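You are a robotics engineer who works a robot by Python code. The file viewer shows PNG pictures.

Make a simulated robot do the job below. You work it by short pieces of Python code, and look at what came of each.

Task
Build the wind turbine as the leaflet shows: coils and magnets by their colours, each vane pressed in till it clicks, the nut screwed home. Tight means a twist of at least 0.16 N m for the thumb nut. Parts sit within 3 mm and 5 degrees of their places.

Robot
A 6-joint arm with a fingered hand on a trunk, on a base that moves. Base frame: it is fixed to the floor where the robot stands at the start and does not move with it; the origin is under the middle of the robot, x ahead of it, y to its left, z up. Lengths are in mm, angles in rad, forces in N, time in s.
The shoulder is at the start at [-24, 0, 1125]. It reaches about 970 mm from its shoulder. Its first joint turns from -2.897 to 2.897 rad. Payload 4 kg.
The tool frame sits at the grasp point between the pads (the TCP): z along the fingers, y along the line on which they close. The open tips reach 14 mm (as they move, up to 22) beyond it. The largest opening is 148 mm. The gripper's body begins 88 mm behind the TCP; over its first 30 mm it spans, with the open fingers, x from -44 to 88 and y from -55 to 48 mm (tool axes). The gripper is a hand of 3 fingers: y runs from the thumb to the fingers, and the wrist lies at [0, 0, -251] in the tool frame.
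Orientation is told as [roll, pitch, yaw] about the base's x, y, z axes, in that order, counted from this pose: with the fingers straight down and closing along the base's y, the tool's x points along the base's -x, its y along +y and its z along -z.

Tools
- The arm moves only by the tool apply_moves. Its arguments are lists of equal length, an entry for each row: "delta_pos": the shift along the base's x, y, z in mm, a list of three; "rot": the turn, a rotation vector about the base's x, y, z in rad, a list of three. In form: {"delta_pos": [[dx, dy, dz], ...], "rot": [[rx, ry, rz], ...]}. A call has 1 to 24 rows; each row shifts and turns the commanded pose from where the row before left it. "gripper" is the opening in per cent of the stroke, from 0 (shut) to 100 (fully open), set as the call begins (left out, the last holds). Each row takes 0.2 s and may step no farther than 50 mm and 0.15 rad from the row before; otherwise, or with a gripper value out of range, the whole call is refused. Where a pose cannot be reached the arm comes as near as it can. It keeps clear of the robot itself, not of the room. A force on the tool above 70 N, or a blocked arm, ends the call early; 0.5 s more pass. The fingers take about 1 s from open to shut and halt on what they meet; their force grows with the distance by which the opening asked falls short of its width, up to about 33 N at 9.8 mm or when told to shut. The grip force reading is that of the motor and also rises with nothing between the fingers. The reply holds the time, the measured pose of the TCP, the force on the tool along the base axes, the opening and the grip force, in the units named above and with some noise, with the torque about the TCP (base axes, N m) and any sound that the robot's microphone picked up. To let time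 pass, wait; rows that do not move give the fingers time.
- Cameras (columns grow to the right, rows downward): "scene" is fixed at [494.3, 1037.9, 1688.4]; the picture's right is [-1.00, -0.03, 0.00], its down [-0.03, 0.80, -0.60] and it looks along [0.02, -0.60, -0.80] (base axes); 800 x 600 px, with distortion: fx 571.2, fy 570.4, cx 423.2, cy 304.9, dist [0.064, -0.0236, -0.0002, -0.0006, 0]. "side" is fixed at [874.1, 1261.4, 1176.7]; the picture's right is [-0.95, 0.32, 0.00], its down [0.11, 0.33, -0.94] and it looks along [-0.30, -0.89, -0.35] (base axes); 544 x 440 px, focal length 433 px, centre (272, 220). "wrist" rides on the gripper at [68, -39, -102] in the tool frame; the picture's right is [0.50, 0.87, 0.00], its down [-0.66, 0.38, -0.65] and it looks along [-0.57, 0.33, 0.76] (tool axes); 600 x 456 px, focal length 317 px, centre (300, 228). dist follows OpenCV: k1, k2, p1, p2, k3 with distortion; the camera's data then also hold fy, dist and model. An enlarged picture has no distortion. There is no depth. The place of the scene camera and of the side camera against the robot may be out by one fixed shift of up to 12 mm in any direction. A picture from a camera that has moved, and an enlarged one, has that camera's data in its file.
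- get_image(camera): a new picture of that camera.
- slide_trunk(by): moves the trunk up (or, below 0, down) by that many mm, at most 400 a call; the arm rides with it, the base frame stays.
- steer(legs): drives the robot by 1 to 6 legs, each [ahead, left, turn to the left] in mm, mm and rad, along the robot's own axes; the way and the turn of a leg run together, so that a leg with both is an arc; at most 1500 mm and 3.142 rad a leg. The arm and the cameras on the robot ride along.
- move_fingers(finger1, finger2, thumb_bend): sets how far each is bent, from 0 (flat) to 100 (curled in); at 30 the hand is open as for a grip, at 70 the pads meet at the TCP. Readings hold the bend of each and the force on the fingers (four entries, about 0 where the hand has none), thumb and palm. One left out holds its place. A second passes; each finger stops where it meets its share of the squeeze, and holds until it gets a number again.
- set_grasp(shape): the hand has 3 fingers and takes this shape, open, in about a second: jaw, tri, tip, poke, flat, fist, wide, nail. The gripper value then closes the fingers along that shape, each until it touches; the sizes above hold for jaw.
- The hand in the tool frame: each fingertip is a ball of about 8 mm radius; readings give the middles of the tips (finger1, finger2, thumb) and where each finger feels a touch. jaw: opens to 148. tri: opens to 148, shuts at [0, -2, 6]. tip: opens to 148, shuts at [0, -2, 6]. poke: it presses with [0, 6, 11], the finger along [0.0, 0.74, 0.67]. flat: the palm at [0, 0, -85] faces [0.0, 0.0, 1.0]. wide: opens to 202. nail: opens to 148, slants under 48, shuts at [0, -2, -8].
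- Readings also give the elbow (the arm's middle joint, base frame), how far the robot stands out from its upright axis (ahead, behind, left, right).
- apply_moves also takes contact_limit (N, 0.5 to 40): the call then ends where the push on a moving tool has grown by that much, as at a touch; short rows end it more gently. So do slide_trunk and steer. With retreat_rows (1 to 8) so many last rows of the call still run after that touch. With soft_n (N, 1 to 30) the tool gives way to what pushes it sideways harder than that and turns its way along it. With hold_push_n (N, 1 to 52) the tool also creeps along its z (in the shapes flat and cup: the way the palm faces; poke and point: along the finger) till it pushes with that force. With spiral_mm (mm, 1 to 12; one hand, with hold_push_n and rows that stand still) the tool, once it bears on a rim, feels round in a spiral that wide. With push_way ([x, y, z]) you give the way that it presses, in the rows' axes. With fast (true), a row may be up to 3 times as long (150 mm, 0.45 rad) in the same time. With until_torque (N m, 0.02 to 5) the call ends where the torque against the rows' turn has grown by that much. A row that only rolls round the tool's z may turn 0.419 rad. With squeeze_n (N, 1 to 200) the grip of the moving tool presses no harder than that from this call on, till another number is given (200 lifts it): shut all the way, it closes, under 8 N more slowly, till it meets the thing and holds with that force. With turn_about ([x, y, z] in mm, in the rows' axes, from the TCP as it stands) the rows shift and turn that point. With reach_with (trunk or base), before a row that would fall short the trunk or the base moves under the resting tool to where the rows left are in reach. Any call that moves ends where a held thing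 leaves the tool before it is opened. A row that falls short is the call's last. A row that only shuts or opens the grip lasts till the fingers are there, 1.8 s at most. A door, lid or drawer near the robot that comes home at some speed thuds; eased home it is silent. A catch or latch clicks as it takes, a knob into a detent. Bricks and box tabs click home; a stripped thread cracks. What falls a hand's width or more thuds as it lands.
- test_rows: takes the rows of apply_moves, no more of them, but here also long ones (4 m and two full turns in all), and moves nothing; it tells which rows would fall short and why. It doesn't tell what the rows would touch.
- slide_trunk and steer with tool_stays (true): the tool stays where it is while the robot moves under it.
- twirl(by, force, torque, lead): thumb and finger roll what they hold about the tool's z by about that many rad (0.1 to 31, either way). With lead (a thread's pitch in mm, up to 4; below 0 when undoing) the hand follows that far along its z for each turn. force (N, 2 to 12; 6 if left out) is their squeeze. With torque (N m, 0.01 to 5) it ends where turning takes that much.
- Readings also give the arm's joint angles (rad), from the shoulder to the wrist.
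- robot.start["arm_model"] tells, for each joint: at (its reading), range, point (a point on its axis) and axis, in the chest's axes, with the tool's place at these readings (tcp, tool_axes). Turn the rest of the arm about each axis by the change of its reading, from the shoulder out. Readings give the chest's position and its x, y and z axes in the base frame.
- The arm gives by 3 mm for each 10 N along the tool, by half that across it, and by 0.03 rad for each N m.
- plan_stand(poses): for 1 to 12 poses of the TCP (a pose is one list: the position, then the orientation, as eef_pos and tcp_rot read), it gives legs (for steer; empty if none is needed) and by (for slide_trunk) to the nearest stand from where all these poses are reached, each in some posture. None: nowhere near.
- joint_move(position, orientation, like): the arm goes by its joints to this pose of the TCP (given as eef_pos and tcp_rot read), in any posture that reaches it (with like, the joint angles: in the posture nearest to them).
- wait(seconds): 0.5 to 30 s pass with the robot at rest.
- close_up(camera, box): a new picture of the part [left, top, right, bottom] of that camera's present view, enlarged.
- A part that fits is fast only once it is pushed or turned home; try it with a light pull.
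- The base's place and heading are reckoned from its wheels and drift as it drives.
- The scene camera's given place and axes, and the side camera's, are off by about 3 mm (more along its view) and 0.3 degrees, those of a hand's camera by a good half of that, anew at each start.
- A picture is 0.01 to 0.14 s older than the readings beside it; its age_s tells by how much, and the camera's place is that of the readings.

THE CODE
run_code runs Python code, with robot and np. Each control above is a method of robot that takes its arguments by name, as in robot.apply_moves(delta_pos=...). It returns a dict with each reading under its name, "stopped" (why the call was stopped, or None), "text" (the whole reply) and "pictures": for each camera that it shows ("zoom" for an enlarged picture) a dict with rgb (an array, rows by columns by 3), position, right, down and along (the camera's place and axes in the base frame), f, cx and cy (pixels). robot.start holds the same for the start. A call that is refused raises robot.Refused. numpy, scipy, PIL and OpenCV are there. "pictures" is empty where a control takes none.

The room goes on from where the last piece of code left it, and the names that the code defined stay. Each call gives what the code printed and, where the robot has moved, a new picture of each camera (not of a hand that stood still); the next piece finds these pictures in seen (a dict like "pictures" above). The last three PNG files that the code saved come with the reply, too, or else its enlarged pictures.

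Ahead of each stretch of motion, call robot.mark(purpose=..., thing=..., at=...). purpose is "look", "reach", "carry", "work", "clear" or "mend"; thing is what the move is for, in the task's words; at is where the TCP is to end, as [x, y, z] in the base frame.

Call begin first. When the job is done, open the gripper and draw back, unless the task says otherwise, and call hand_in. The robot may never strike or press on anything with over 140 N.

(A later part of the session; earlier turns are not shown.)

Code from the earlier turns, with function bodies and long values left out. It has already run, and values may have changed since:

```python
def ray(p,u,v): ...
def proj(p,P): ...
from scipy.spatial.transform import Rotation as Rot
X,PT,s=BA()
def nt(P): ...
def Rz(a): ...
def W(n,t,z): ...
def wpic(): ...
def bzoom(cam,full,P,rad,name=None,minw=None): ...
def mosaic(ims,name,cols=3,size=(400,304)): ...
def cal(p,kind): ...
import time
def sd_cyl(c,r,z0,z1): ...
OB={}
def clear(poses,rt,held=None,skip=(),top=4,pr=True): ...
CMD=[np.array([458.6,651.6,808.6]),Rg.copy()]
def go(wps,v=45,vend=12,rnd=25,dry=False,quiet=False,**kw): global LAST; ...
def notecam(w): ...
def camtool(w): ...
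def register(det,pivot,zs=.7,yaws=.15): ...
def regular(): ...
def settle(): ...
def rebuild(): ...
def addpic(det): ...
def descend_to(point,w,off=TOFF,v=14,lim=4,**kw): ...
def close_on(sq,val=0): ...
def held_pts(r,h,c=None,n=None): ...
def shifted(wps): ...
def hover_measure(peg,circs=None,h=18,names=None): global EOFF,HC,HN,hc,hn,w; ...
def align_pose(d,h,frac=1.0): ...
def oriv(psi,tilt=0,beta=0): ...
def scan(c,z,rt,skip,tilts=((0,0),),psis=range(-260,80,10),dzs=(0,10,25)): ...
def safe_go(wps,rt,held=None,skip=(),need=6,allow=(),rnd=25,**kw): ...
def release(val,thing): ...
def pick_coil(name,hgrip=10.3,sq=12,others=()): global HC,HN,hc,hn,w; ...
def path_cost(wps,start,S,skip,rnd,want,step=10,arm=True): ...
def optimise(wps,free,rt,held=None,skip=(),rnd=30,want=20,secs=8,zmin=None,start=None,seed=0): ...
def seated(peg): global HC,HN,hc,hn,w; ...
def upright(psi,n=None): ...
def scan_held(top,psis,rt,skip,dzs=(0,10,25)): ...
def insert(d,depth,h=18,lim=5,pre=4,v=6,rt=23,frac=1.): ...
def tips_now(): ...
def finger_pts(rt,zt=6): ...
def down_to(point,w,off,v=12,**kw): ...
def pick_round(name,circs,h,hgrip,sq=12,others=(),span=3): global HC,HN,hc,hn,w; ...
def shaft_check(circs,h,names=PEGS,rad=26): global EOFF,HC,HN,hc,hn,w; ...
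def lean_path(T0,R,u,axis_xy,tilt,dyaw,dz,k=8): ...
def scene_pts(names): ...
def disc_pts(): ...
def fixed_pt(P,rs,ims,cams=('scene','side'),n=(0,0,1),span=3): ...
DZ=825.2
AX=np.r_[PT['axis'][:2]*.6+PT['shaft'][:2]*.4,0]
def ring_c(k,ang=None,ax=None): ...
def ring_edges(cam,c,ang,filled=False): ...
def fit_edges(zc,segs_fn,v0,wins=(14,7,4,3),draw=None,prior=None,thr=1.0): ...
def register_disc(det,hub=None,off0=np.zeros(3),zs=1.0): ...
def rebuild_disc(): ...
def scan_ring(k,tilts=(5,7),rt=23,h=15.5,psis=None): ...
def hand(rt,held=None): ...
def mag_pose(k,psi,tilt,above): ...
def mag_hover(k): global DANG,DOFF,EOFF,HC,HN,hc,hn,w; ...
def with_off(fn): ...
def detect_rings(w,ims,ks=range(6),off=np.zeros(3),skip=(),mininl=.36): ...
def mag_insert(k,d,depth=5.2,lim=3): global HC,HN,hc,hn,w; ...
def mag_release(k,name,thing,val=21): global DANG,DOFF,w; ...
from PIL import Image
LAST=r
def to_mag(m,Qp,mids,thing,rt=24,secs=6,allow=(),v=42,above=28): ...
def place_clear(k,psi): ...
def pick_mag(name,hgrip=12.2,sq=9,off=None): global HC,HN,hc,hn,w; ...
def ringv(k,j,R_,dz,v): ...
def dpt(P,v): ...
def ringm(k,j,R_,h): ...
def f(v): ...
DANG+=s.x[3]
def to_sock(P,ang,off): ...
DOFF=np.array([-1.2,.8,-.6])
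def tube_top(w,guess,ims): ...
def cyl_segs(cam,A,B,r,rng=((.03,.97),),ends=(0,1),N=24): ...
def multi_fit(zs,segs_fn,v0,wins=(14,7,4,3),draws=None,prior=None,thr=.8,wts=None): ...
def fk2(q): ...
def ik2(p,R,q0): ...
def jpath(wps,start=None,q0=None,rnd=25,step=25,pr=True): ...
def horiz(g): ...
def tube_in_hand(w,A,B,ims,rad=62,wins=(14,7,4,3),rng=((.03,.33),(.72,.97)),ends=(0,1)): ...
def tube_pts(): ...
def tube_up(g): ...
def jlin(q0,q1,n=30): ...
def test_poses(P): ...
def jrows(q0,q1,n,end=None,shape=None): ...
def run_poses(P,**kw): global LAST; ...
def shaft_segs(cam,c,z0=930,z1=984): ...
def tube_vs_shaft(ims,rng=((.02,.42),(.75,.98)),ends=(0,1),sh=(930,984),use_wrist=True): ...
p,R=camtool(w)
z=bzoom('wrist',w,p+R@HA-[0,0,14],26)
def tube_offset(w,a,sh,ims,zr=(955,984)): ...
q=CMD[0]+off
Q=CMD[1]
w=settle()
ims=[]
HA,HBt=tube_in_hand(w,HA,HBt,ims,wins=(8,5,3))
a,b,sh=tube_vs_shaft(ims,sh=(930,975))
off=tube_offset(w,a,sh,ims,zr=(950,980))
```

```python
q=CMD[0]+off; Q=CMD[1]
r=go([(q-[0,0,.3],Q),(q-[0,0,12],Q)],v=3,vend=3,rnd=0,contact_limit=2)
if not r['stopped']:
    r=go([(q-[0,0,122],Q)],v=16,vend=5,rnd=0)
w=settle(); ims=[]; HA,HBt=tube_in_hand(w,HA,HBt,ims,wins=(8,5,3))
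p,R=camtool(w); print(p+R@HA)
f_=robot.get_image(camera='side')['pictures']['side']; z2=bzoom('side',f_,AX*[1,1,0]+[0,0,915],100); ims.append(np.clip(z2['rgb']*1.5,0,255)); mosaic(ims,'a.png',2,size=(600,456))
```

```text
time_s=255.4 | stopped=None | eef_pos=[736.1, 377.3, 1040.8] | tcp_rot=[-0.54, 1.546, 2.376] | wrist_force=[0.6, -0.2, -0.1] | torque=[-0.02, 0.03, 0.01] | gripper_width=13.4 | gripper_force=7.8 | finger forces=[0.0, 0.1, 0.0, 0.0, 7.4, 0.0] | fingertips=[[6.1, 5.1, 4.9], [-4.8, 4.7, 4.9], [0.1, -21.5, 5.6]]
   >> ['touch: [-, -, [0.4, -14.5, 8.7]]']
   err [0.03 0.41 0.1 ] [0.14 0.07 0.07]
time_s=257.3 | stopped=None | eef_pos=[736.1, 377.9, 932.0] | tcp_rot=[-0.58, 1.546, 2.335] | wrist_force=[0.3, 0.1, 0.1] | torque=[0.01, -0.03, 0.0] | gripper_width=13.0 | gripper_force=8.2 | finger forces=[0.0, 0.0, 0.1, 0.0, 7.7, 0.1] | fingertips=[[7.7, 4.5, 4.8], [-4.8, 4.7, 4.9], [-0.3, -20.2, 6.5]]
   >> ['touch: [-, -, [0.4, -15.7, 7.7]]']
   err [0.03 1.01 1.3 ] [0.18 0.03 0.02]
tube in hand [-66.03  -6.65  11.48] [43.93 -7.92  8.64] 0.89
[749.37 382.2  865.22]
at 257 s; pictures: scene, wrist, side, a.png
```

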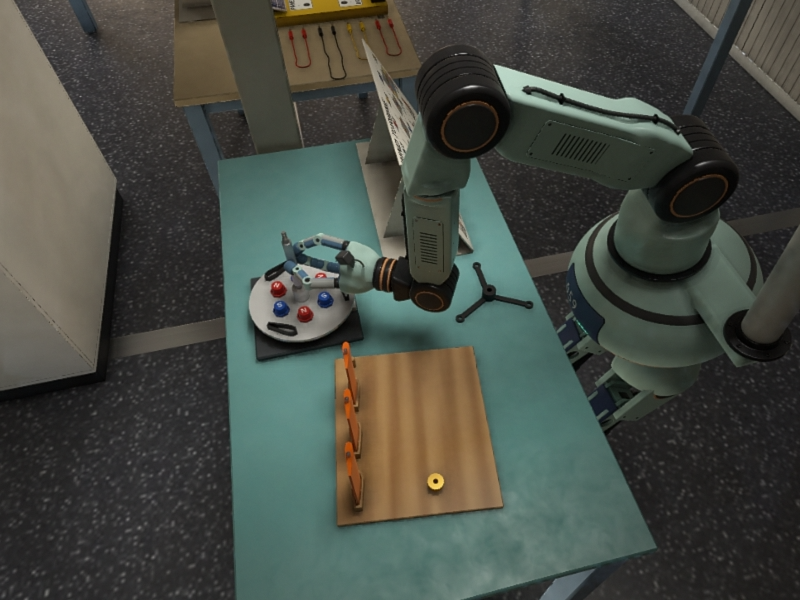

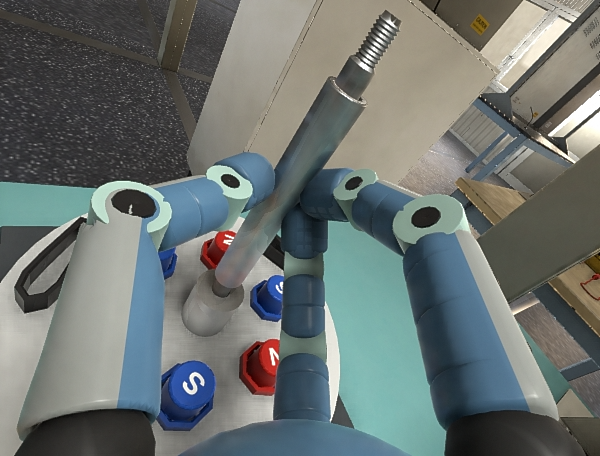

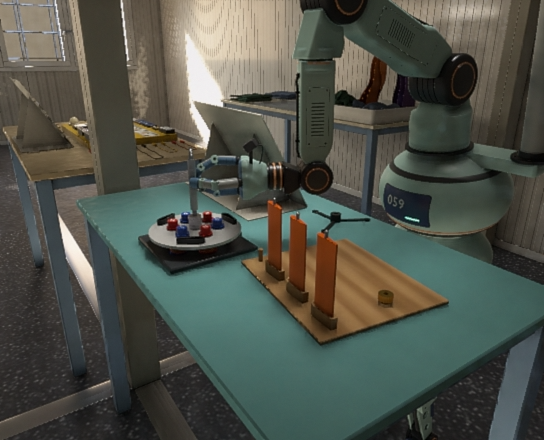

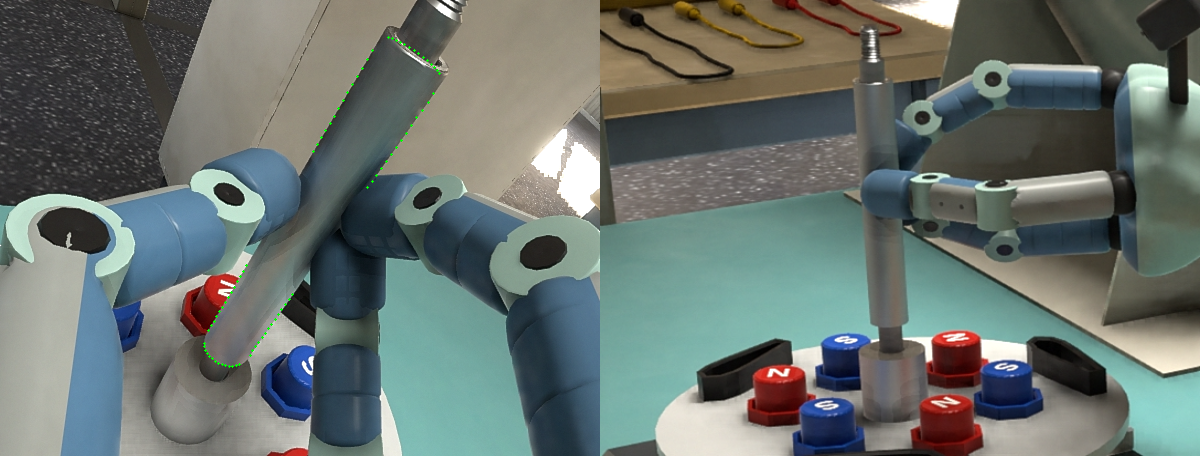

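```python
r=go([(CMD[0]-[0,0,14],CMD[1])],v=4,vend=3,rnd=0,contact_limit=1.5)
release(31,'spacer tube')
w=settle(); p,R=camtool(w); ims=[]
z=bzoom('wrist',w,np.r_[(p+R@HBt)[:2],985],22); ZTH=cal(z,'wrist'); Image.fromarray(np.clip(z['rgb']*1.3,0,255).astype(np.uint8)).resize((1200,912),Image.BICUBIC).save('b.png')
f_=robot.get_image(camera='side')['pictures']['side']; z2=bzoom('side',f_,AX*[1,1,0]+[0,0,915],100); ZSD=cal(z2,'side'); Image.fromarray(np.clip(z2['rgb']*1.5,0,255).astype(np.uint8)).resize((1088,880),Image.BICUBIC).save('a.png')
```

```text
time_s=258.2 | stopped=stopped in row 2: the force on the tool changed by as much as was asked; the commanded pose now lies on the row's line, as far along as the tool got | eef_pos=[736.6, 378.5, 929.3] | tcp_rot=[-0.548, 1.545, 2.367] | wrist_force=[0.7, 0.4, -1.1] | torque=[-0.04, 0.01, 0.04] | gripper_width=13.0 | gripper_force=7.3 | finger forces=[0.0, 0.1, 0.0, 0.0, 7.4, 0.0] | fingertips=[[7.7, 4.5, 4.8], [-4.8, 4.7, 4.9], [-0.3, -20.2, 6.5]]
   >> ['touch: [-, -, [0.1, -15.8, 8.2]]', "stopped in row 2: the force on the tool changed by as much as was asked; the commanded pose now lies on the row's line, as far along as the tool got"]
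   err [0. 0. 0.] [0. 0. 0.]
time_s=259.1 | stopped=None | wrist_force=[0.6, -0.2, 0.8] | gripper_width=45.8 | finger forces=[0.0, 0.0, 0.0, 0.0, 0.1, 0.1]
   >> ['mean force: [0.14, -0.05, -0.24]']
at 259 s; pictures: scene, wrist, side, b.png, a.png
```

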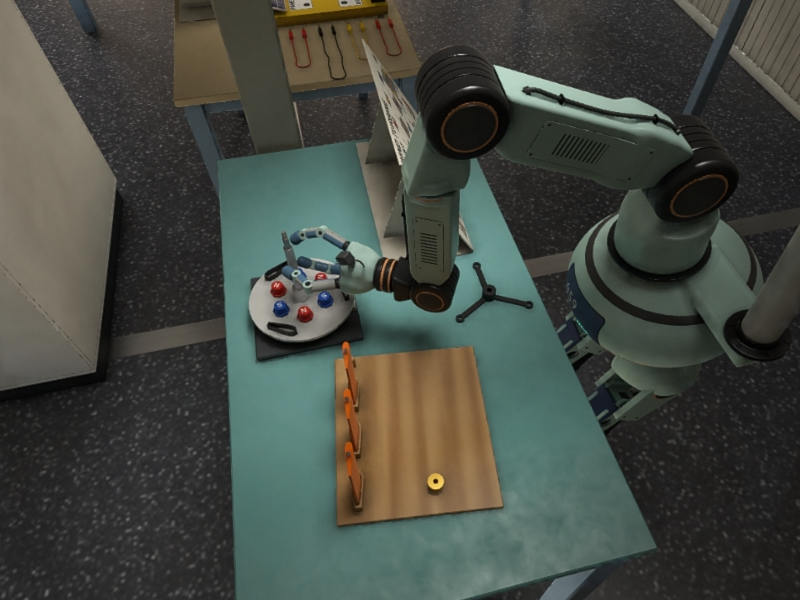

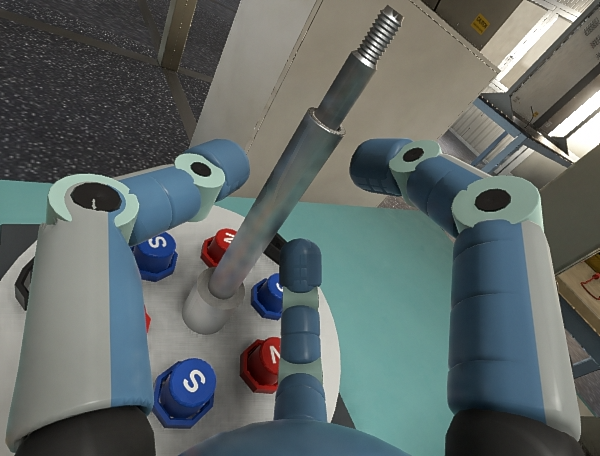

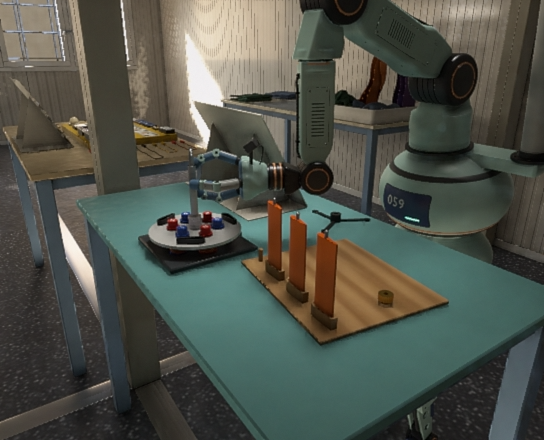

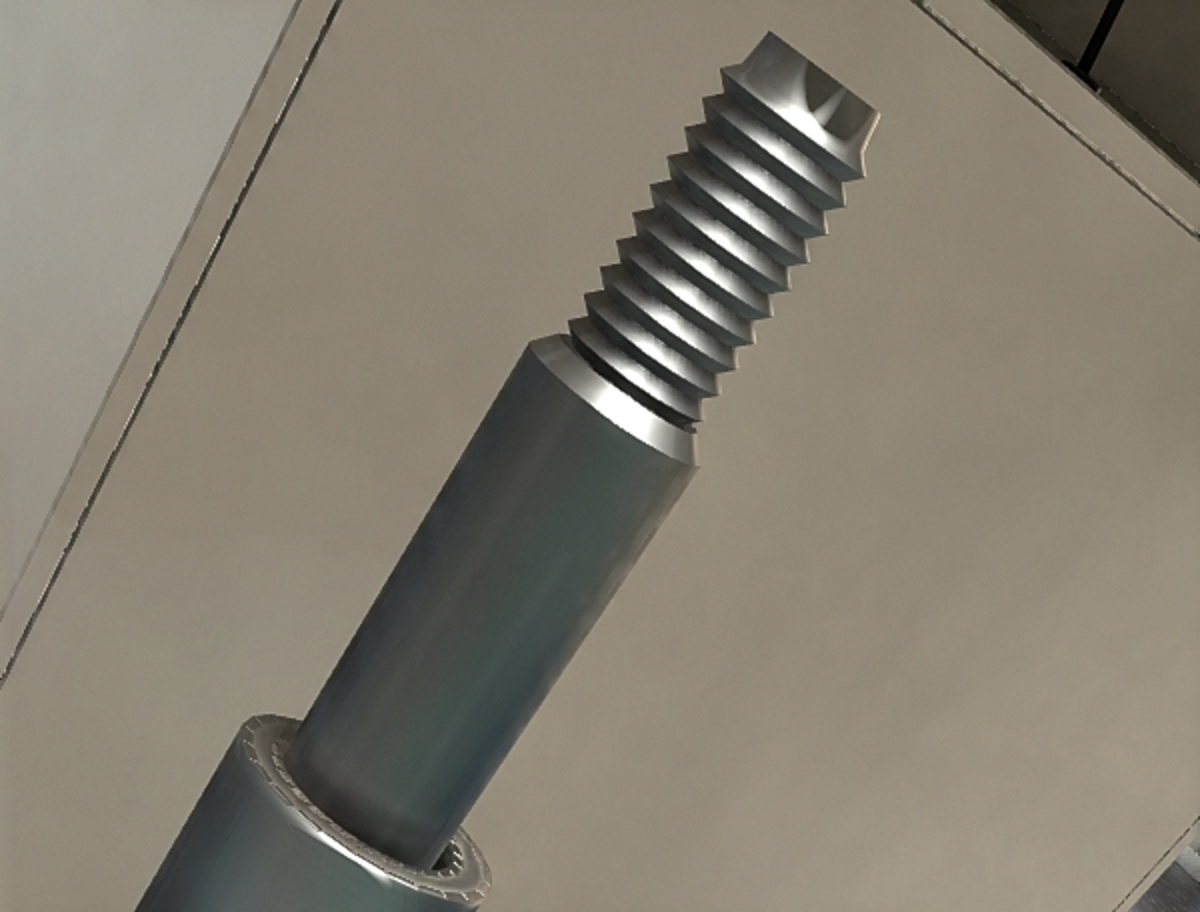

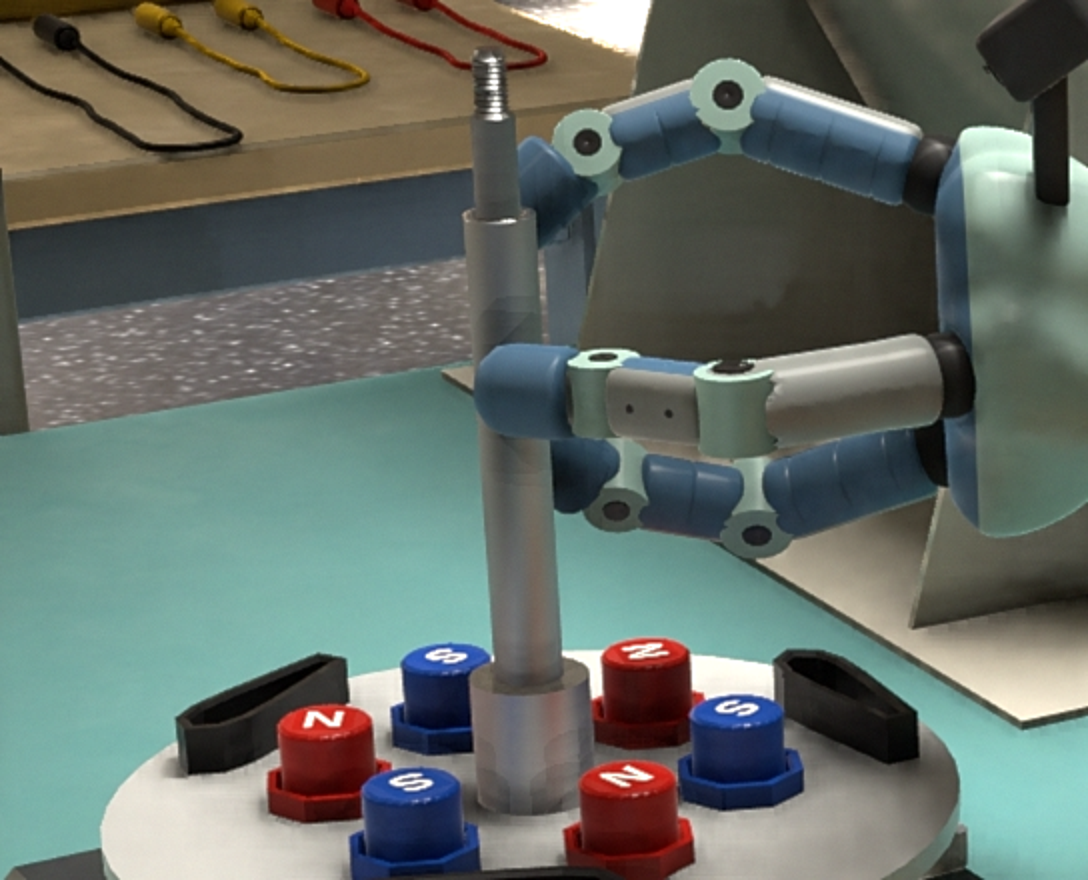

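```python
def on_axis(z,uvL,uvR,xy):
    o,d=ray(z,*((np.array(uvL)+np.array(uvR))/4)); s_=((xy-o[:2])@d[:2])/(d[:2]@d[:2]); return o+d*s_
xy=np.array([749.4,382.3])
for nme,L,Rr in [('crest1',(569,319),(702,421)),('crest10',(721,68),(865,177)),('tip',(769,31),(881,113)),('shoulder low',(529,342),(699,467)),('shoulder top',(563,334),(695,430)),('tube top',(243,722),(492,890))]:
    print(nme,on_axis(ZTH,L,Rr,xy))
xy=np.array([749.0,383.3])
for nme,L,Rr in [('tip',(475,50),(501,50)),('tube top',(464,213),(536,213)),('hub top',(470,676),(590,676))]: print(nme,on_axis(ZSD,L,Rr,xy))
```

```text
crest1 [749.8  383.04 988.82]
crest10 [ 749.78  383.   1000.2 ]
tip [ 749.78  383.   1002.33]
shoulder low [749.79 383.03 987.12]
shoulder top [749.77 383.   988.26]
tube top [749.63 382.73 964.58]
tip [ 748.99  383.3  1002.29]
tube top [748.75 383.33 965.56]
hub top [748.94 383.31 855.08]
at 259 s; pictures: none, as the robot has not moved
```

```python
OB['tube']=sd_cyl(AX,8,855,965)
PINT=np.array([5,-4.6,-85.]); VL=152.0
Qv=oriv(-79); hv=PT['v1']+DOFF-Qv@PINT+[0,0,85+26]; print(nt(hv))
qn=np.array(LAST['joint angles']); p,R=camtool(wpic())
qa,e=ik2(p-R[:,2]*90+[0,0,10],R,qn); qb,e2=ik2(hv+[0,0,45],Qv,np.array([0.1,.5,0,1.6,0,.8,.2])); qe,e3=ik2(hv,Qv,qb); print(qa.round(2),qb.round(2),qe.round(2),e,e2,e3)
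from scipy.special import comb
def bez(C,s_): n=len(C)-1; return sum(comb(n,i)*s_**i*(1-s_)**(n-i)*C[i] for i in range(n+1))
def bposes(C,n,fine=200):
    ss=np.linspace(0,1,fine); P=[fk2(bez(C,s_)) for s_ in ss]
    ds=np.array([max(np.linalg.norm(b[0]-a[0]),Rot.from_matrix(b[1]@a[1].T).magnitude()*333) for a,b in zip(P,P[1:])]); L=np.r_[0,np.cumsum(ds)]
    u=np.linspace(0,1,n+1); u=.45*u+.55*(3*u**2-2*u**3); return [fk2(bez(C,s_)) for s_ in np.interp(u*L[-1],L,ss)],L[-1]
def bcost(C):
    P,L=bposes(C,24,30); b=clear(P[3:],31,top=6,pr=False); return L+sum(max(0,24-x[1][0])**2 for x in b),L,b
qm=(qa+qb)/2; qm,_=qm,0
C=[qn,qa,qm+np.array([0,-.35,0,.1,0,0,0]),qb,qe]; best=bcost(C); rng=np.random.default_rng(1); t0=time.time(); print(best)
while time.time()-t0<25:
    C2=[c_.copy() for c_ in C]; i=rng.choice([1,2,2,3]); C2[i]+=rng.normal(size=7)*[.06,.1,0,.1,.1,.15,.2]*rng.choice([.3,1])*(1 if i==2 else .4); c2=bcost(C2)
    if c2[0]<best[0]: best,C=c2,C2
print(best); P,L=bposes(C,22); print([nt(a).round().astype(int).tolist() for a,b in P]); clear(P,31,top=6); print(np.array([bez(C,s_) for s_ in np.linspace(0,1,9)]).round(2)); print(test_poses(P[1:])['text'])
```

```text
[762.48 379.52 965.49]
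[-0.05  0.87  0.    2.37  0.57 -1.75  1.71] [-0.12  0.45  0.    1.57 -0.02  0.99  0.22] [-0.12  0.51  0.    1.61 -0.02  0.89  0.22] 0.00042860739849514813 0.0003312228941398412 0.00016532692112493087
(np.float64(1068.2712272998615), np.float64(812.7112272998614), [('tube', (13.0, 'f1', [806, 213, 934])), ('v1', (15.6, 'th', [791, 390, 973])), ('shaft', (16.0, 'f1', [806, 213, 934])), ('v2', (37.3, 'th', [846, 379, 950])), ('mS3', (43.0, 'f2', [806, 213, 934])), ('sock1', (43.5, 'f2', [806, 213, 934]))])
(np.float64(795.281513764438), np.float64(791.311513764438), [('v1', (22.1, 'th', [762, 380, 965])), ('tube', (23.4, 'f1', [797, 215, 948])), ('shaft', (24.5, 'f1', [797, 215, 948])), ('v2', (42.6, 'f1', [762, 380, 965])), ('sock1', (56.6, 'f2', [797, 215, 948])), ('mS3', (58.4, 'f2', [797, 215, 948]))])
[[809, 170, 929], [797, 184, 934], [795, 201, 942], [798, 219, 950], [806, 238, 957], [816, 258, 962], [826, 280, 966], [835, 301, 970], [842, 323, 973], [848, 344, 976], [851, 363, 979], [851, 380, 981], [849, 395, 983], [845, 406, 985], [838, 413, 987], [829, 418, 988], [819, 419, 989], [809, 418, 989], [798, 414, 988], [788, 408, 986], [778, 400, 981], [769, 390, 974], [762, 380, 965]]
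clear [('tube', (6.9, 'f2', [809, 170, 929])), ('shaft', (9.9, 'f2', [809, 170, 929])), ('v1', (22.1, 'th', [762, 380, 965])), ('sock1', (29.4, 'f2', [809, 170, 929])), ('mN1', (30.2, 'f2', [809, 170, 929])), ('mS3', (31.7, 'f2', [809, 170, 929]))] reach 377 556
[[ 0.07  0.91  0.    2.13  0.44 -1.57  1.61]
 [ 0.01  0.82  0.    2.24  0.45 -1.53  1.51]
 [-0.04  0.69  0.    2.26  0.39 -1.31  1.31]
 [-0.08  0.55  0.    2.2   0.3  -0.94  1.08]
 [-0.12  0.46  0.    2.08  0.21 -0.49  0.85]
 [-0.14  0.41  0.    1.92  0.12 -0.    0.66]
 [-0.15  0.42  0.    1.75  0.06  0.44  0.5 ]
 [-0.15  0.46  0.    1.63  0.02  0.77  0.37]
 [-0.12  0.51  0.    1.61 -0.02  0.89  0.22]]
every row is in reach
fingertips at the last pose, as now bent (base frame): [[645.0, 596.0, 960.0], [655.0, 543.0, 960.0], [603.0, 561.0, 960.0]]
at 259 s; pictures: scene, wrist, side
```

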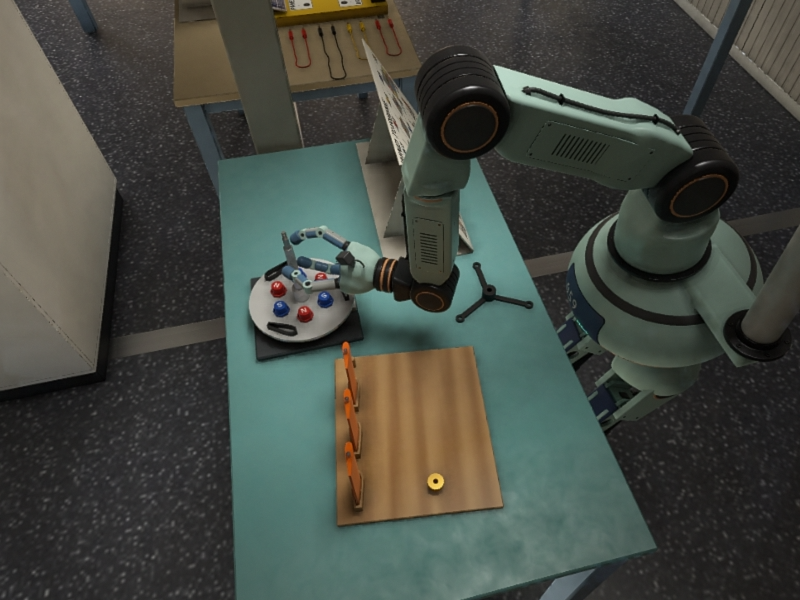

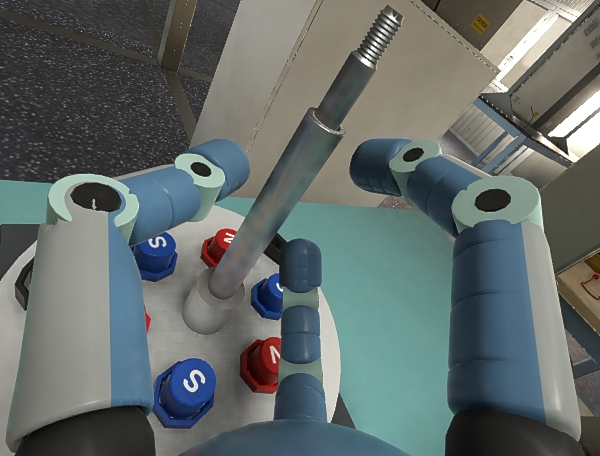

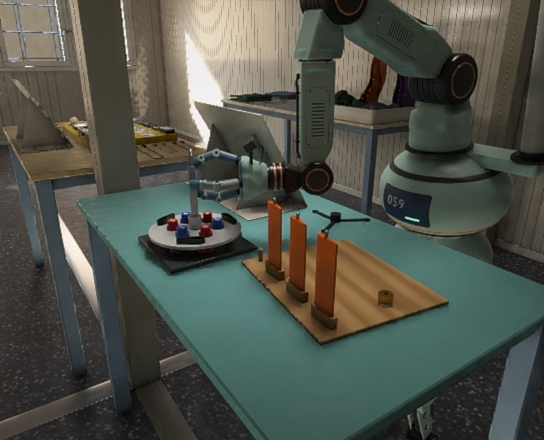

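```python
P,L=bposes(C,21); z0=R[:,2]; d0=CMD[0]-P[0][0]
P2=[(CMD[0]-z0*9,CMD[1]),(CMD[0]-z0*24+[0,2,2],CMD[1])]
for i,(a,b) in enumerate(P[1:],1):
    P2.append((a+d0*(1-i/21)-z0*26*max(0,1-(i-1)/7)**1.5,b))
def densify(P,k=4):
    out=[]
    for (a,A),(b,B) in zip([(CMD[0],CMD[1])]+P[:-1],P):
        rv=Rot.from_matrix(B@A.T).as_rotvec(); out+=[(a+(b-a)*s_,Rot.from_rotvec(rv*s_).as_matrix()@A) for s_ in np.linspace(0,1,k+1)[1:]]
    return out
print([nt(a).round().astype(int).tolist() for a,b in P2[:8]]); b=clear(densify(P2),32,top=5); print([clear([x],32,top=1,pr=False)[0][1][0] for x in P2[:8]])
assert b[0][1][0]>5
robot.mark(purpose='reach',thing='vane',at=(hv-[0,0,111]).tolist())
r=run_poses(P2,gripper=34)
w=settle(); notecam(w)
z=bzoom('wrist',w,PT['v1']-[0,0,12],34); ZV=cal(z,'wrist'); Image.fromarray(np.clip(z['rgb']*1.3,0,255).astype(np.uint8)).save('a.png')
```

```text
[[803, 174, 929], [790, 183, 932], [776, 197, 935], [778, 213, 944], [787, 229, 952], [799, 247, 958], [813, 267, 963], [826, 288, 968]]
clear [('tube', (7.0, 'f2', [809, 171, 929])), ('shaft', (10.0, 'f2', [809, 171, 929])), ('v1', (22.5, 'th', [764, 382, 968])), ('sock1', (29.1, 'f2', [807, 172, 929])), ('mN1', (30.6, 'f2', [809, 171, 929]))] reach 367 556
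[10.1, 19.5, 33.2, 35.8, 41.0, 40.3, 33.3, 32.7]
max step 25.1 0.144
time_s=264.1 | stopped=None | eef_pos=[633.9, 566.4, 964.5] | tcp_rot=[-0.002, 0.009, -1.375] | wrist_force=[-0.9, 0.2, 0.1] | torque=[0.01, 0.02, -0.01] | gripper_width=49.5 | gripper_force=0.0 | finger forces=[0.0, 0.0, 0.1, 0.0, 0.0, 0.0] | fingertips=[[29.2, 16.9, 5.7], [-29.0, 17.6, 6.2], [0.7, -32.8, 6.3]]
[-0.113, 0.503, 0.0, 1.618, -0.009, 0.888, 0.204]
   err [-0.91 -1.42 -0.99] [0.48 0.21 0.22]
at 264 s; pictures: scene, wrist, side, a.png
```

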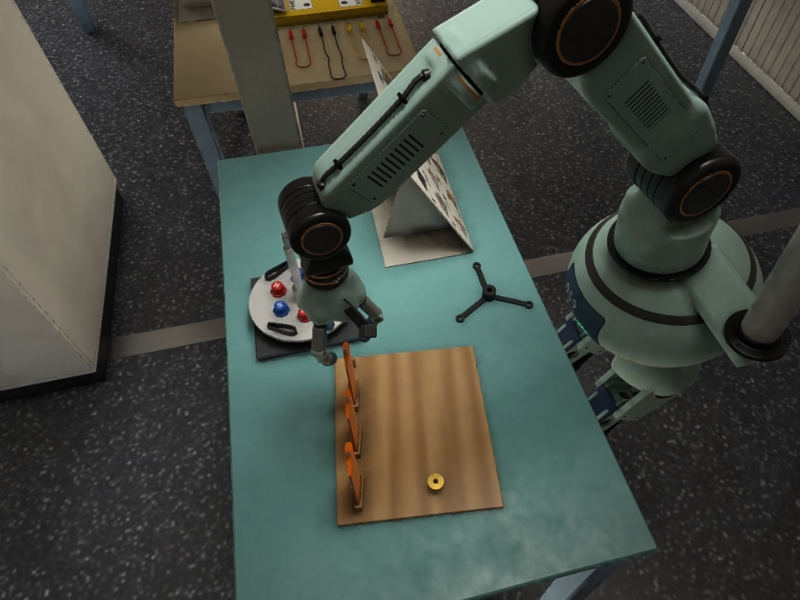

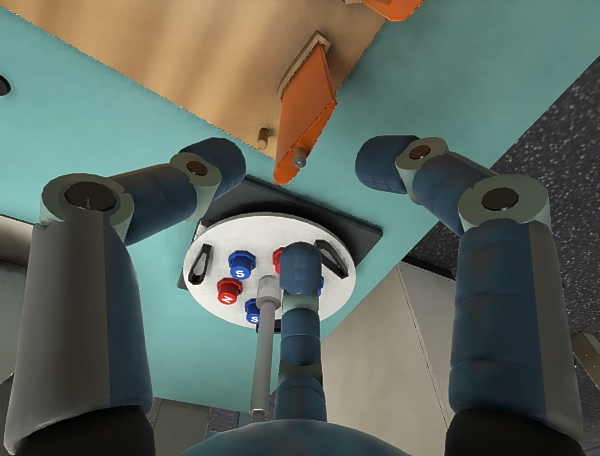

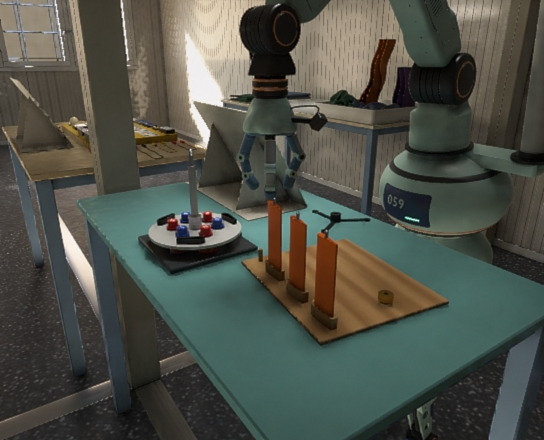

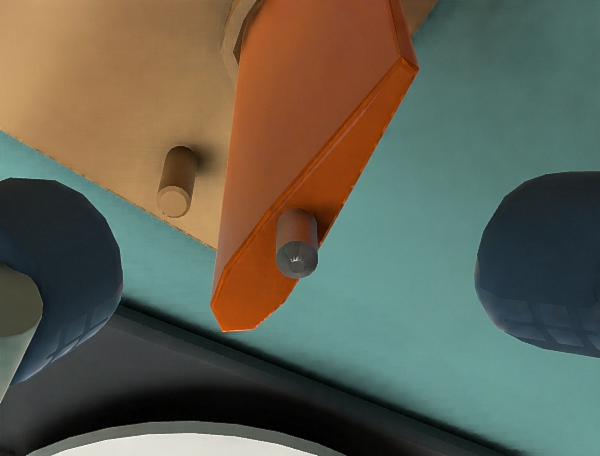

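```python
VP=np.array([(-22,0),(-19.1,-3.95),(-12.2,-5.45),(0,-4.8),(28,-1.5),(28,1.5),(0,4.8),(-12.2,5.45),(-19.1,3.95)],float)
SP=np.array([(-26.3,0),(-21.25,-6.7),(-12.45,-8.75),(.25,-8.1),(31.05,-4.4),(31.05,4.4),(.25,8.1),(-12.45,8.75),(-21.25,6.7)],float)
def prism_topo(cam,o,Rv,poly,z0,z1,zr=None,top=True,bottom=True,ch=0,step=2.5):
    """silhouette of a convex prism as point rows in its own frame"""
    c=Rv.T@(cam-o); n=len(poly); E=np.roll(poly,-1,0)-poly; N=np.stack([E[:,1],-E[:,0]],1); front=((c[:2]-poly)*N).sum(1)>0; out=[]
    for i in range(n):
        if front[i]!=front[i-1]:
            for a,b in (zr or [(z0+1.5,z1-1.5)]):
                k=max(int((b-a)/step/1.6),3); out.append(np.c_[np.tile(poly[i],(k,1)),np.linspace(a,b,k)])
        k=max(int(np.linalg.norm(E[i])/step*1.5),3); L=poly[i]+E[i]*np.linspace(.12,.88,k)[:,None]
        if top and front[i]!=(c[2]>z1): out.append(np.c_[L,np.full(k,z1-ch)])
        if bottom and front[i]!=(c[2]<z0): out.append(np.c_[L,np.full(k,z0+ch)])
    return out
def visible(z,P,w=None,extra=()):
    w=w or wpic(); p,R=camtool(w); rt=[np.hypot(*t[:2]) for t in LAST['fingertips']]; S,nm=hand(np.array(rt)); m=np.isin(nm,['f1','f2','th','palm']) if np.linalg.norm(z['position']-w['position'])<10 else np.ones(len(nm),bool)
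    Cn=S[m,:3]@R.T+p; rr=S[m,3]+.8
    if len(extra): Cn=np.vstack([Cn,np.array(extra)[:,:3]]); rr=np.r_[rr,np.array(extra)[:,3]]
    o=z['position']; d=P-o; L=np.linalg.norm(d,axis=1); d=d/L[:,None]; s_=d@(Cn-o).T; dist=np.sqrt(np.maximum(((Cn-o)**2).sum(1)[None]-s_**2,0))
    uv=proj(z,P); H_,W_=z['rgb'].shape[:2]
    return ~((dist<rr)&(s_<L[:,None]+2)&(s_>0)).any(1)&(uv[:,0]>6)&(uv[:,0]<W_-6)&(uv[:,1]>6)&(uv[:,1]<H_-6)
def runs(S,m):
    out=[]; i=0
    while i<len(m):
        j=i
        while j<len(m) and m[j]: j+=1
        if j-i>=2: out.append(S[i:j])
        i=j+1
    return out
def rotv(x): return Rot.from_rotvec(np.radians(x)).as_matrix()
def fit_body(zs,o,Rv,topo,prior,pivot=(0,0,0),wins=(14,7,4,3),ims=None,w=None,extra=(),thr=.8,wts=None):
    """o,Rv: start pose; topo(cam,o,Rv)->rows in body frame; prior: 6 weights (px per mm / deg), world axes"""
    w=w or wpic(); pivot=np.array(pivot,float); segs=[[r_ for S in topo(z['position'],o,Rv) for r_ in runs(S,visible(z,S@Rv.T+o,w,extra))] for z in zs]
    keep=[i for i,s_ in enumerate(segs) if s_]; zs=[zs[i] for i in keep]; segs=[segs[i] for i in keep]; wts=None if wts is None else [wts[i] for i in keep]
    def pose(x): R2=rotv(x[3:])@Rv; return o+x[:3]+Rv@pivot-R2@pivot,R2
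    def fn(x,i): o2,R2=pose(x); return [S@R2.T+o2 for S in segs[i]]
    v,inl=multi_fit(zs,fn,np.zeros(6),wins=wins,draws=ims,prior=prior,thr=thr,wts=wts); return (*pose(v),inl)
def yawof(Rv): return np.degrees(np.arctan2(Rv[1,0],Rv[0,0]))
def vane_in_holder(name,w,ims,o=None,Rv=None):
    o=PT[name]+DOFF-[0,0,VL] if o is None else o; Rv=Rz(98) if Rv is None else Rv
    z=cal(bzoom('wrist',w,o+[0,0,105],42),'wrist')
    o,Rv,inl=fit_body([z],o,Rv,lambda c,o,Rv:prism_topo(c,o,Rv,VP,0,140,zr=[(45,138)],bottom=False,ch=.8),[.05,.05,1.5,2,2,.05],pivot=(0,0,140),ims=ims,w=w)
    print(name,'pin',o+Rv@[0,0,VL]-PT[name],'yaw',yawof(Rv).round(2),'tilt',Rv[:2,2]*57.3,inl); return o,Rv
ims=[]; VO,VR=vane_in_holder('v1',w,ims); p,R=camtool(w); print((VO+VR@[0,0,VL]-p)@R); mosaic(ims,'a.png',1,size=(900,684))
```

```text
v1 pin [-1.61  1.03  0.36] yaw 98.46 tilt [-0.01 -0.03] 0.94
[ 5.79 -3.49 24.62]
at 264 s; pictures: a.png
```

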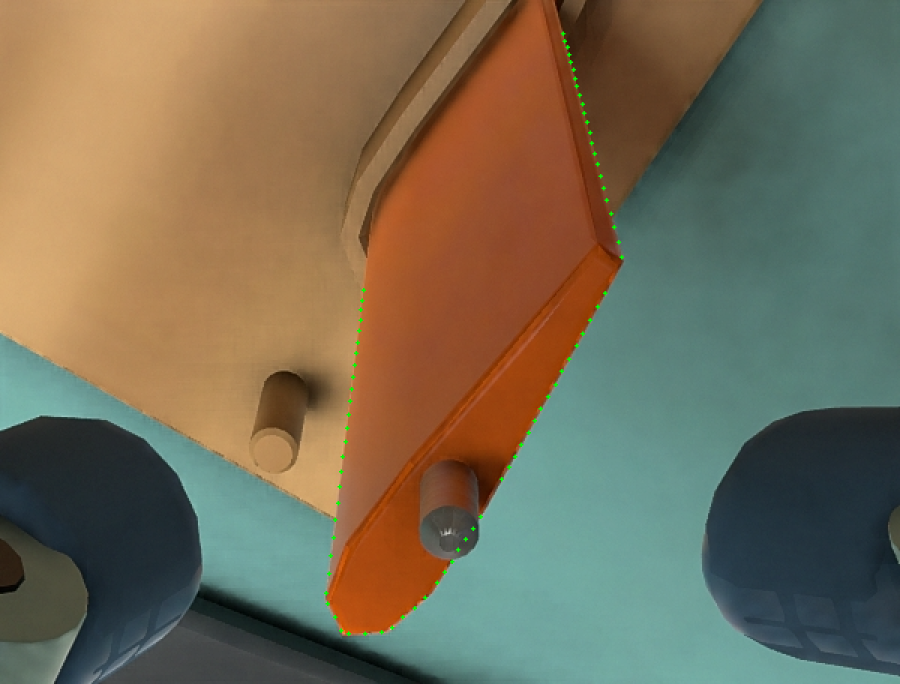

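```python
def vane_down(name,VO,VR,w,gap=6):
    p,R=camtool(w); d=(VO+VR@[0,0,VL])-(p+R@(PINT+[0,0,gap])); q=CMD[0]+d
    Q=Rz(yawof(VR)-98)@Qv
    r=go([(q+[0,0,-d[2]*.8],Q),(q,Q)],v=26,vend=4,rnd=8); assert not r['stopped']
    w=settle(); notecam(w); ims=[]; z=cal(bzoom('wrist',w,VO+[0,0,85],60),'wrist')
    o,Rv,inl=fit_body([z],VO,VR,lambda c,o,Rv:prism_topo(c,o,Rv,VP,0,140,zr=[(28,138)],bottom=False,ch=.8),[.05,.05,1.0,2,2,.3],pivot=(0,0,70),ims=ims,w=w,wins=(20,10,5,3))
    p,R=camtool(w); print('pin in tool',(o+Rv@[0,0,VL]-p)@R,'at tips',(o+Rv@[0,0,60]-p)@R,'yaw',yawof(Rv),Rv[:2,2]*57.3,inl); mosaic(ims,'a.png',1,size=(900,684)); return o,Rv,w
VO,VR,w=vane_down('v1',VO,VR,w)
```

```text
time_s=265.6 | stopped=None | eef_pos=[635.5, 568.7, 862.4] | tcp_rot=[-0.002, 0.007, -1.367] | wrist_force=[0.2, -0.2, -0.6] | torque=[0.0, -0.01, 0.01] | gripper_width=49.5 | gripper_force=0.1 | finger forces=[0.0, 0.0, 0.0, 0.0, 0.1, 0.1] | fingertips=[[29.2, 16.9, 5.7], [-29.0, 17.6, 6.2], [0.7, -32.8, 6.3]]
   err [ 0.3  -0.8   0.53] [0.37 0.19 0.22]
pin in tool [  4.27  -5.55 -78.08] at tips [ 3.77 -5.13 13.92] yaw 98.39874527337065 [-0.09 -0.2 ] 0.95
at 266 s; pictures: scene, wrist, side, a.png
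```

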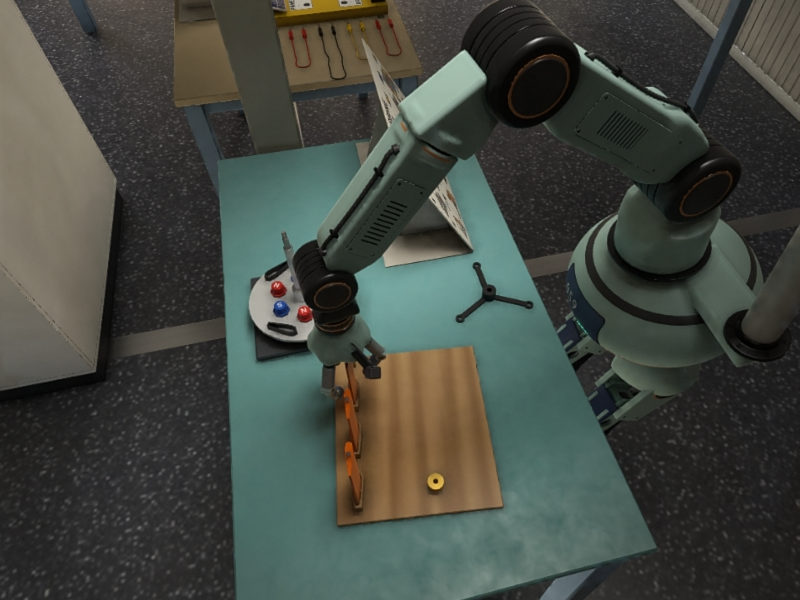

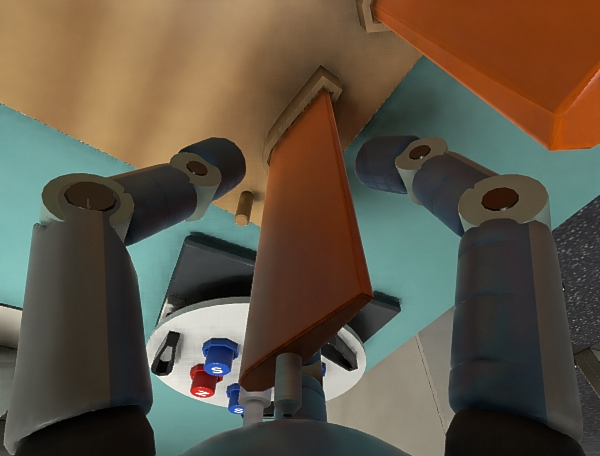

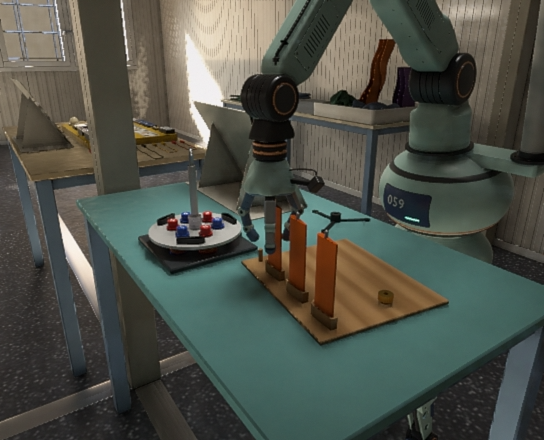

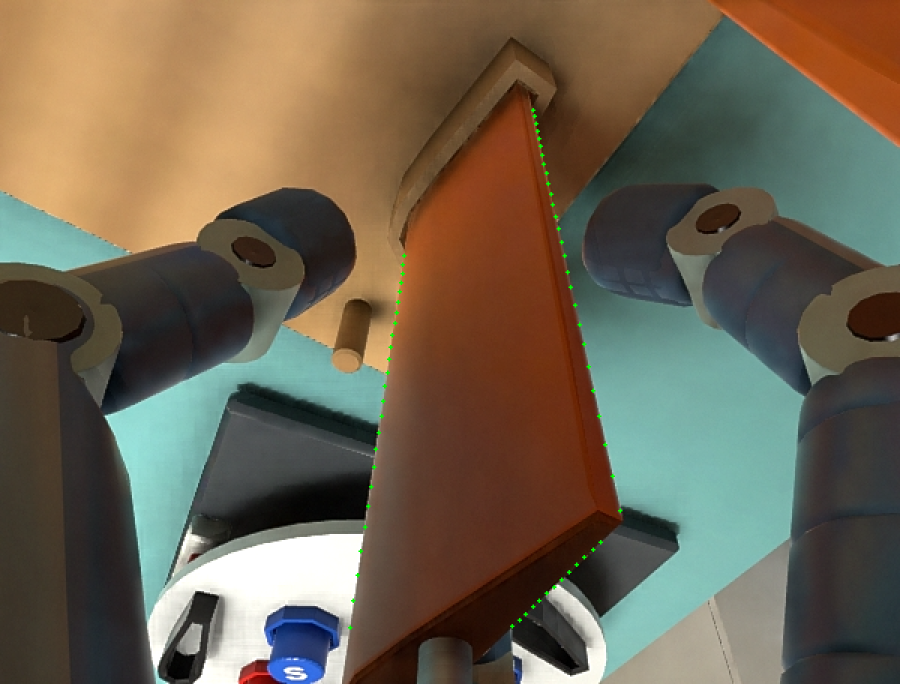

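```python
def vane_inhand(ims,tag='',zr=[(1.5,138)],bottom=True,wins=(20,10,5,3),prior=[.05,.05,.6,.1,.1,.1]):
    """pose of the held vane from the wrist picture; updates VH (tool frame)"""
    global VH
    w=settle(); p,R=camtool(w); o=p+R@VH[0]; Rv=R@VH[1]
    z=cal(bzoom('wrist',w,o+Rv@[0,0,75],66),'wrist')
    o,Rv,inl=fit_body([z],o,Rv,lambda c,o,Rv:prism_topo(c,o,Rv,VP,0,140,zr=zr,bottom=bottom,ch=.8),prior,pivot=(0,0,100),ims=ims,w=w,wins=wins)
    VH=((o-p)@R,R.T@Rv); print(tag,'pin',VH[0]+VH[1]@[0,0,VL],'foot',VH[0],'yaw in hand',np.degrees(np.arctan2(VH[1][1,0],VH[1][0,0])).round(1),'| world foot',o,'yaw',yawof(Rv).round(1),'tilt',Rv[:2,2]*57.3,inl); return o,Rv,w
def vane_grip(VO,VR,w,sq=12):
    global VH
    p,R=camtool(w); e=(VO+VR@[0,0,66]-p)@R-[5,-4.6,0]; q=CMD[0]+R@(e*[0,1,0]); Q=CMD[1]
    r=go([(q-[0,0,2],Q),(q-[0,0,11],Q)],v=3,vend=2.5,rnd=0,contact_limit=3)
    r=close_on(sq); p,R=camtool(wpic()); VH=((VO-p)@R,R.T@VR); ims=[]
    vane_inhand(ims,'gripped',zr=[(28,138)],bottom=False); mosaic(ims,'a.png',1,size=(900,684))
vane_grip(VO,VR,w)
```

```text
time_s=266.9 | stopped=None | eef_pos=[632.7, 568.3, 850.7] | tcp_rot=[-0.002, 0.007, -1.367] | wrist_force=[0.4, -0.3, -0.1] | torque=[-0.02, 0.02, 0.02] | gripper_width=49.5 | gripper_force=0.1 | finger forces=[0.0, 0.1, 0.0, 0.0, 0.0, 0.3] | fingertips=[[29.2, 16.9, 5.7], [-29.0, 17.6, 6.2], [0.7, -32.8, 6.3]]
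   err [-1.95 -1.09 -0.17] [0.37 0.19 0.22]
time_s=269.1 | stopped=None | eef_pos=[632.7, 568.4, 850.5] | tcp_rot=[-0.002, 0.007, -1.367] | wrist_force=[-0.3, 0.2, 0.0] | torque=[-0.01, 0.0, 0.01] | gripper_width=11.6 | gripper_force=12.1 | finger forces=[7.7, 7.8, 0.0, 0.0, 12.1, 1.6] | fingertips=[[5.4, 6.2, 4.0], [-7.3, 7.1, 3.1], [-0.2, -15.0, 6.3]]
   >> ['mean force: [0.15, -0.06, 0.24]', 'touch: [[5.0, 2.6, 3.7], [-5.9, 1.4, 5.0], [-0.3, -8.0, 5.4]]']
gripped pin [  4.31  -4.83 -89.48] foot [ 2.89 -2.42 62.49] yaw in hand 2.6 | world foot [631.14 569.33 788.34] yaw 99.0 tilt [-0.83  0.04] 0.95
at 269 s; pictures: scene, wrist, side, a.png
```

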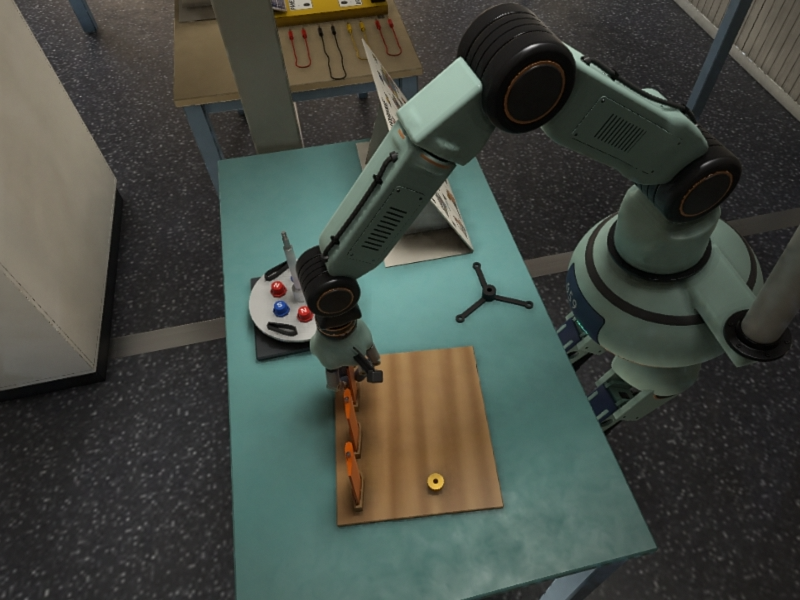

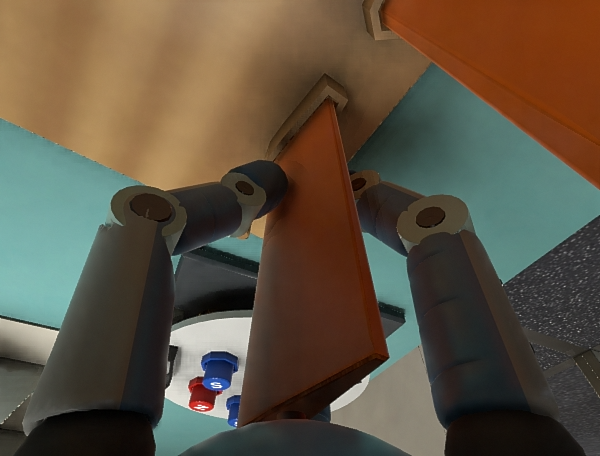

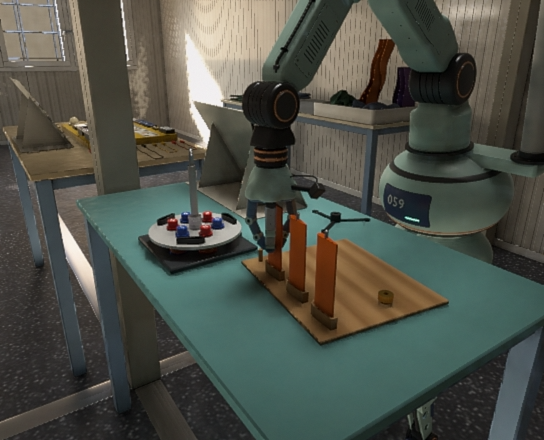

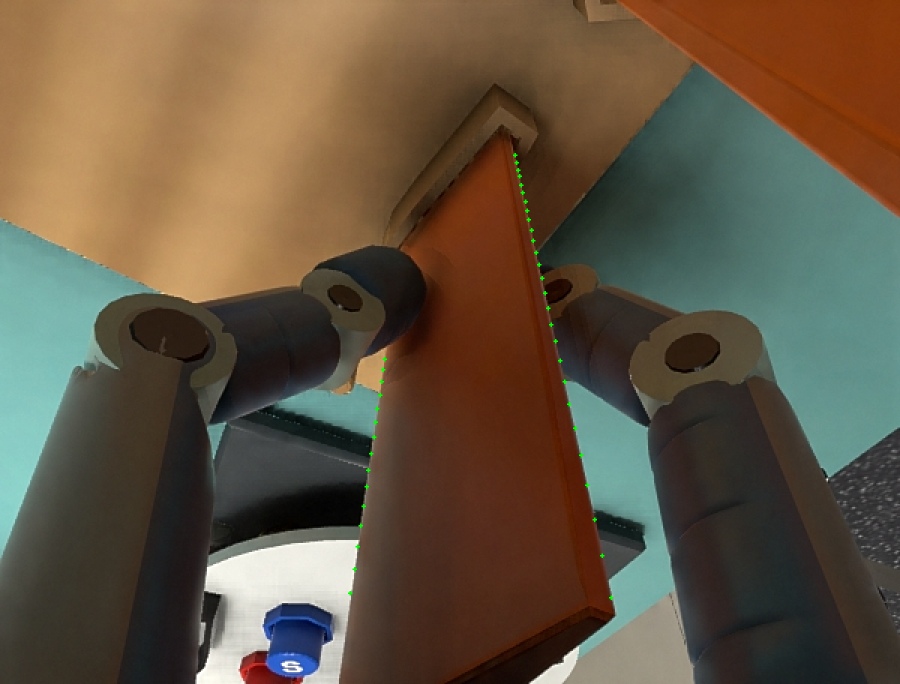

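```python
robot.mark(purpose='carry',thing='vane',at=W(862,103,890).tolist())
r=go([(CMD[0]+[0,0,30],CMD[1])],v=10,vend=8,rnd=0)
ims=[]; o,Rv,w=vane_inhand(ims,'lifted')
def sock_pose(j,ang=None,off=None):
    a=(DANG if ang is None else ang)-30+120*j; return AX*[1,1,0]+Rz(a)@[82.2,0,DZ]+(DOFF if off is None else off),Rz(a-90)
# disc heading from the scene camera
f_=robot.get_image(camera='scene')['pictures']['scene']; z=cal(bzoom('scene',f_,AX*[1,1,0]+[0,0,DZ],110),'scene')
def disc_topo(c,o,Rd,js=(0,1,2)):
    out=[]
    for j in js:
        Rs=Rz(-30+120*j-90); os_=Rz(-30+120*j)@[82.2,0,0]; out+=[S@Rs.T+os_ for S in prism_topo(c,o+Rd@os_,Rd@Rs,SP,0,12)]
    return out
od,Rd,inl=fit_body([z],AX*[1,1,0]+[0,0,DZ],Rz(DANG),disc_topo,[.3,.3,3,1,1,.05],ims=ims,wins=(14,7,4,3)); print(od-AX*[1,1,0]-[0,0,DZ],yawof(Rd),DANG,Rd[:2,2]*57.3,inl)
mosaic(ims,'a.png',2,size=(600,456))
```

```text
time_s=270.3 | stopped=None | eef_pos=[631.9, 569.3, 880.6] | tcp_rot=[0.0, 0.007, -1.367] | wrist_force=[0.2, 0.3, 0.0] | torque=[0.02, -0.05, -0.02] | gripper_width=10.7 | gripper_force=12.0 | finger forces=[8.2, 8.9, 0.1, 0.0, 14.6, 0.7] | fingertips=[[6.8, 4.7, 5.5], [-7.0, 5.1, 5.2], [-0.2, -15.0, 6.3]]
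   >> ['touch: [[4.9, 0.3, 4.8], [-6.1, -0.2, 4.3], [-0.4, -9.8, 5.3]]']
   err [-2.75 -0.09 -0.27] [0.39 0.08 0.22]
lifted pin [  4.86  -5.2  -89.22] foot [ 3.4  -4.49 62.75] yaw in hand 2.4 | world foot [627.38 572.26 818.75] yaw 99.3 tilt [-0.22  0.04] 0.94
[-0.83  0.58 -0.03] 106.64961855989647 105.5173232370433 [ 0.4  -0.14] 1.0
at 270 s; pictures: scene, wrist, side, a.png
```

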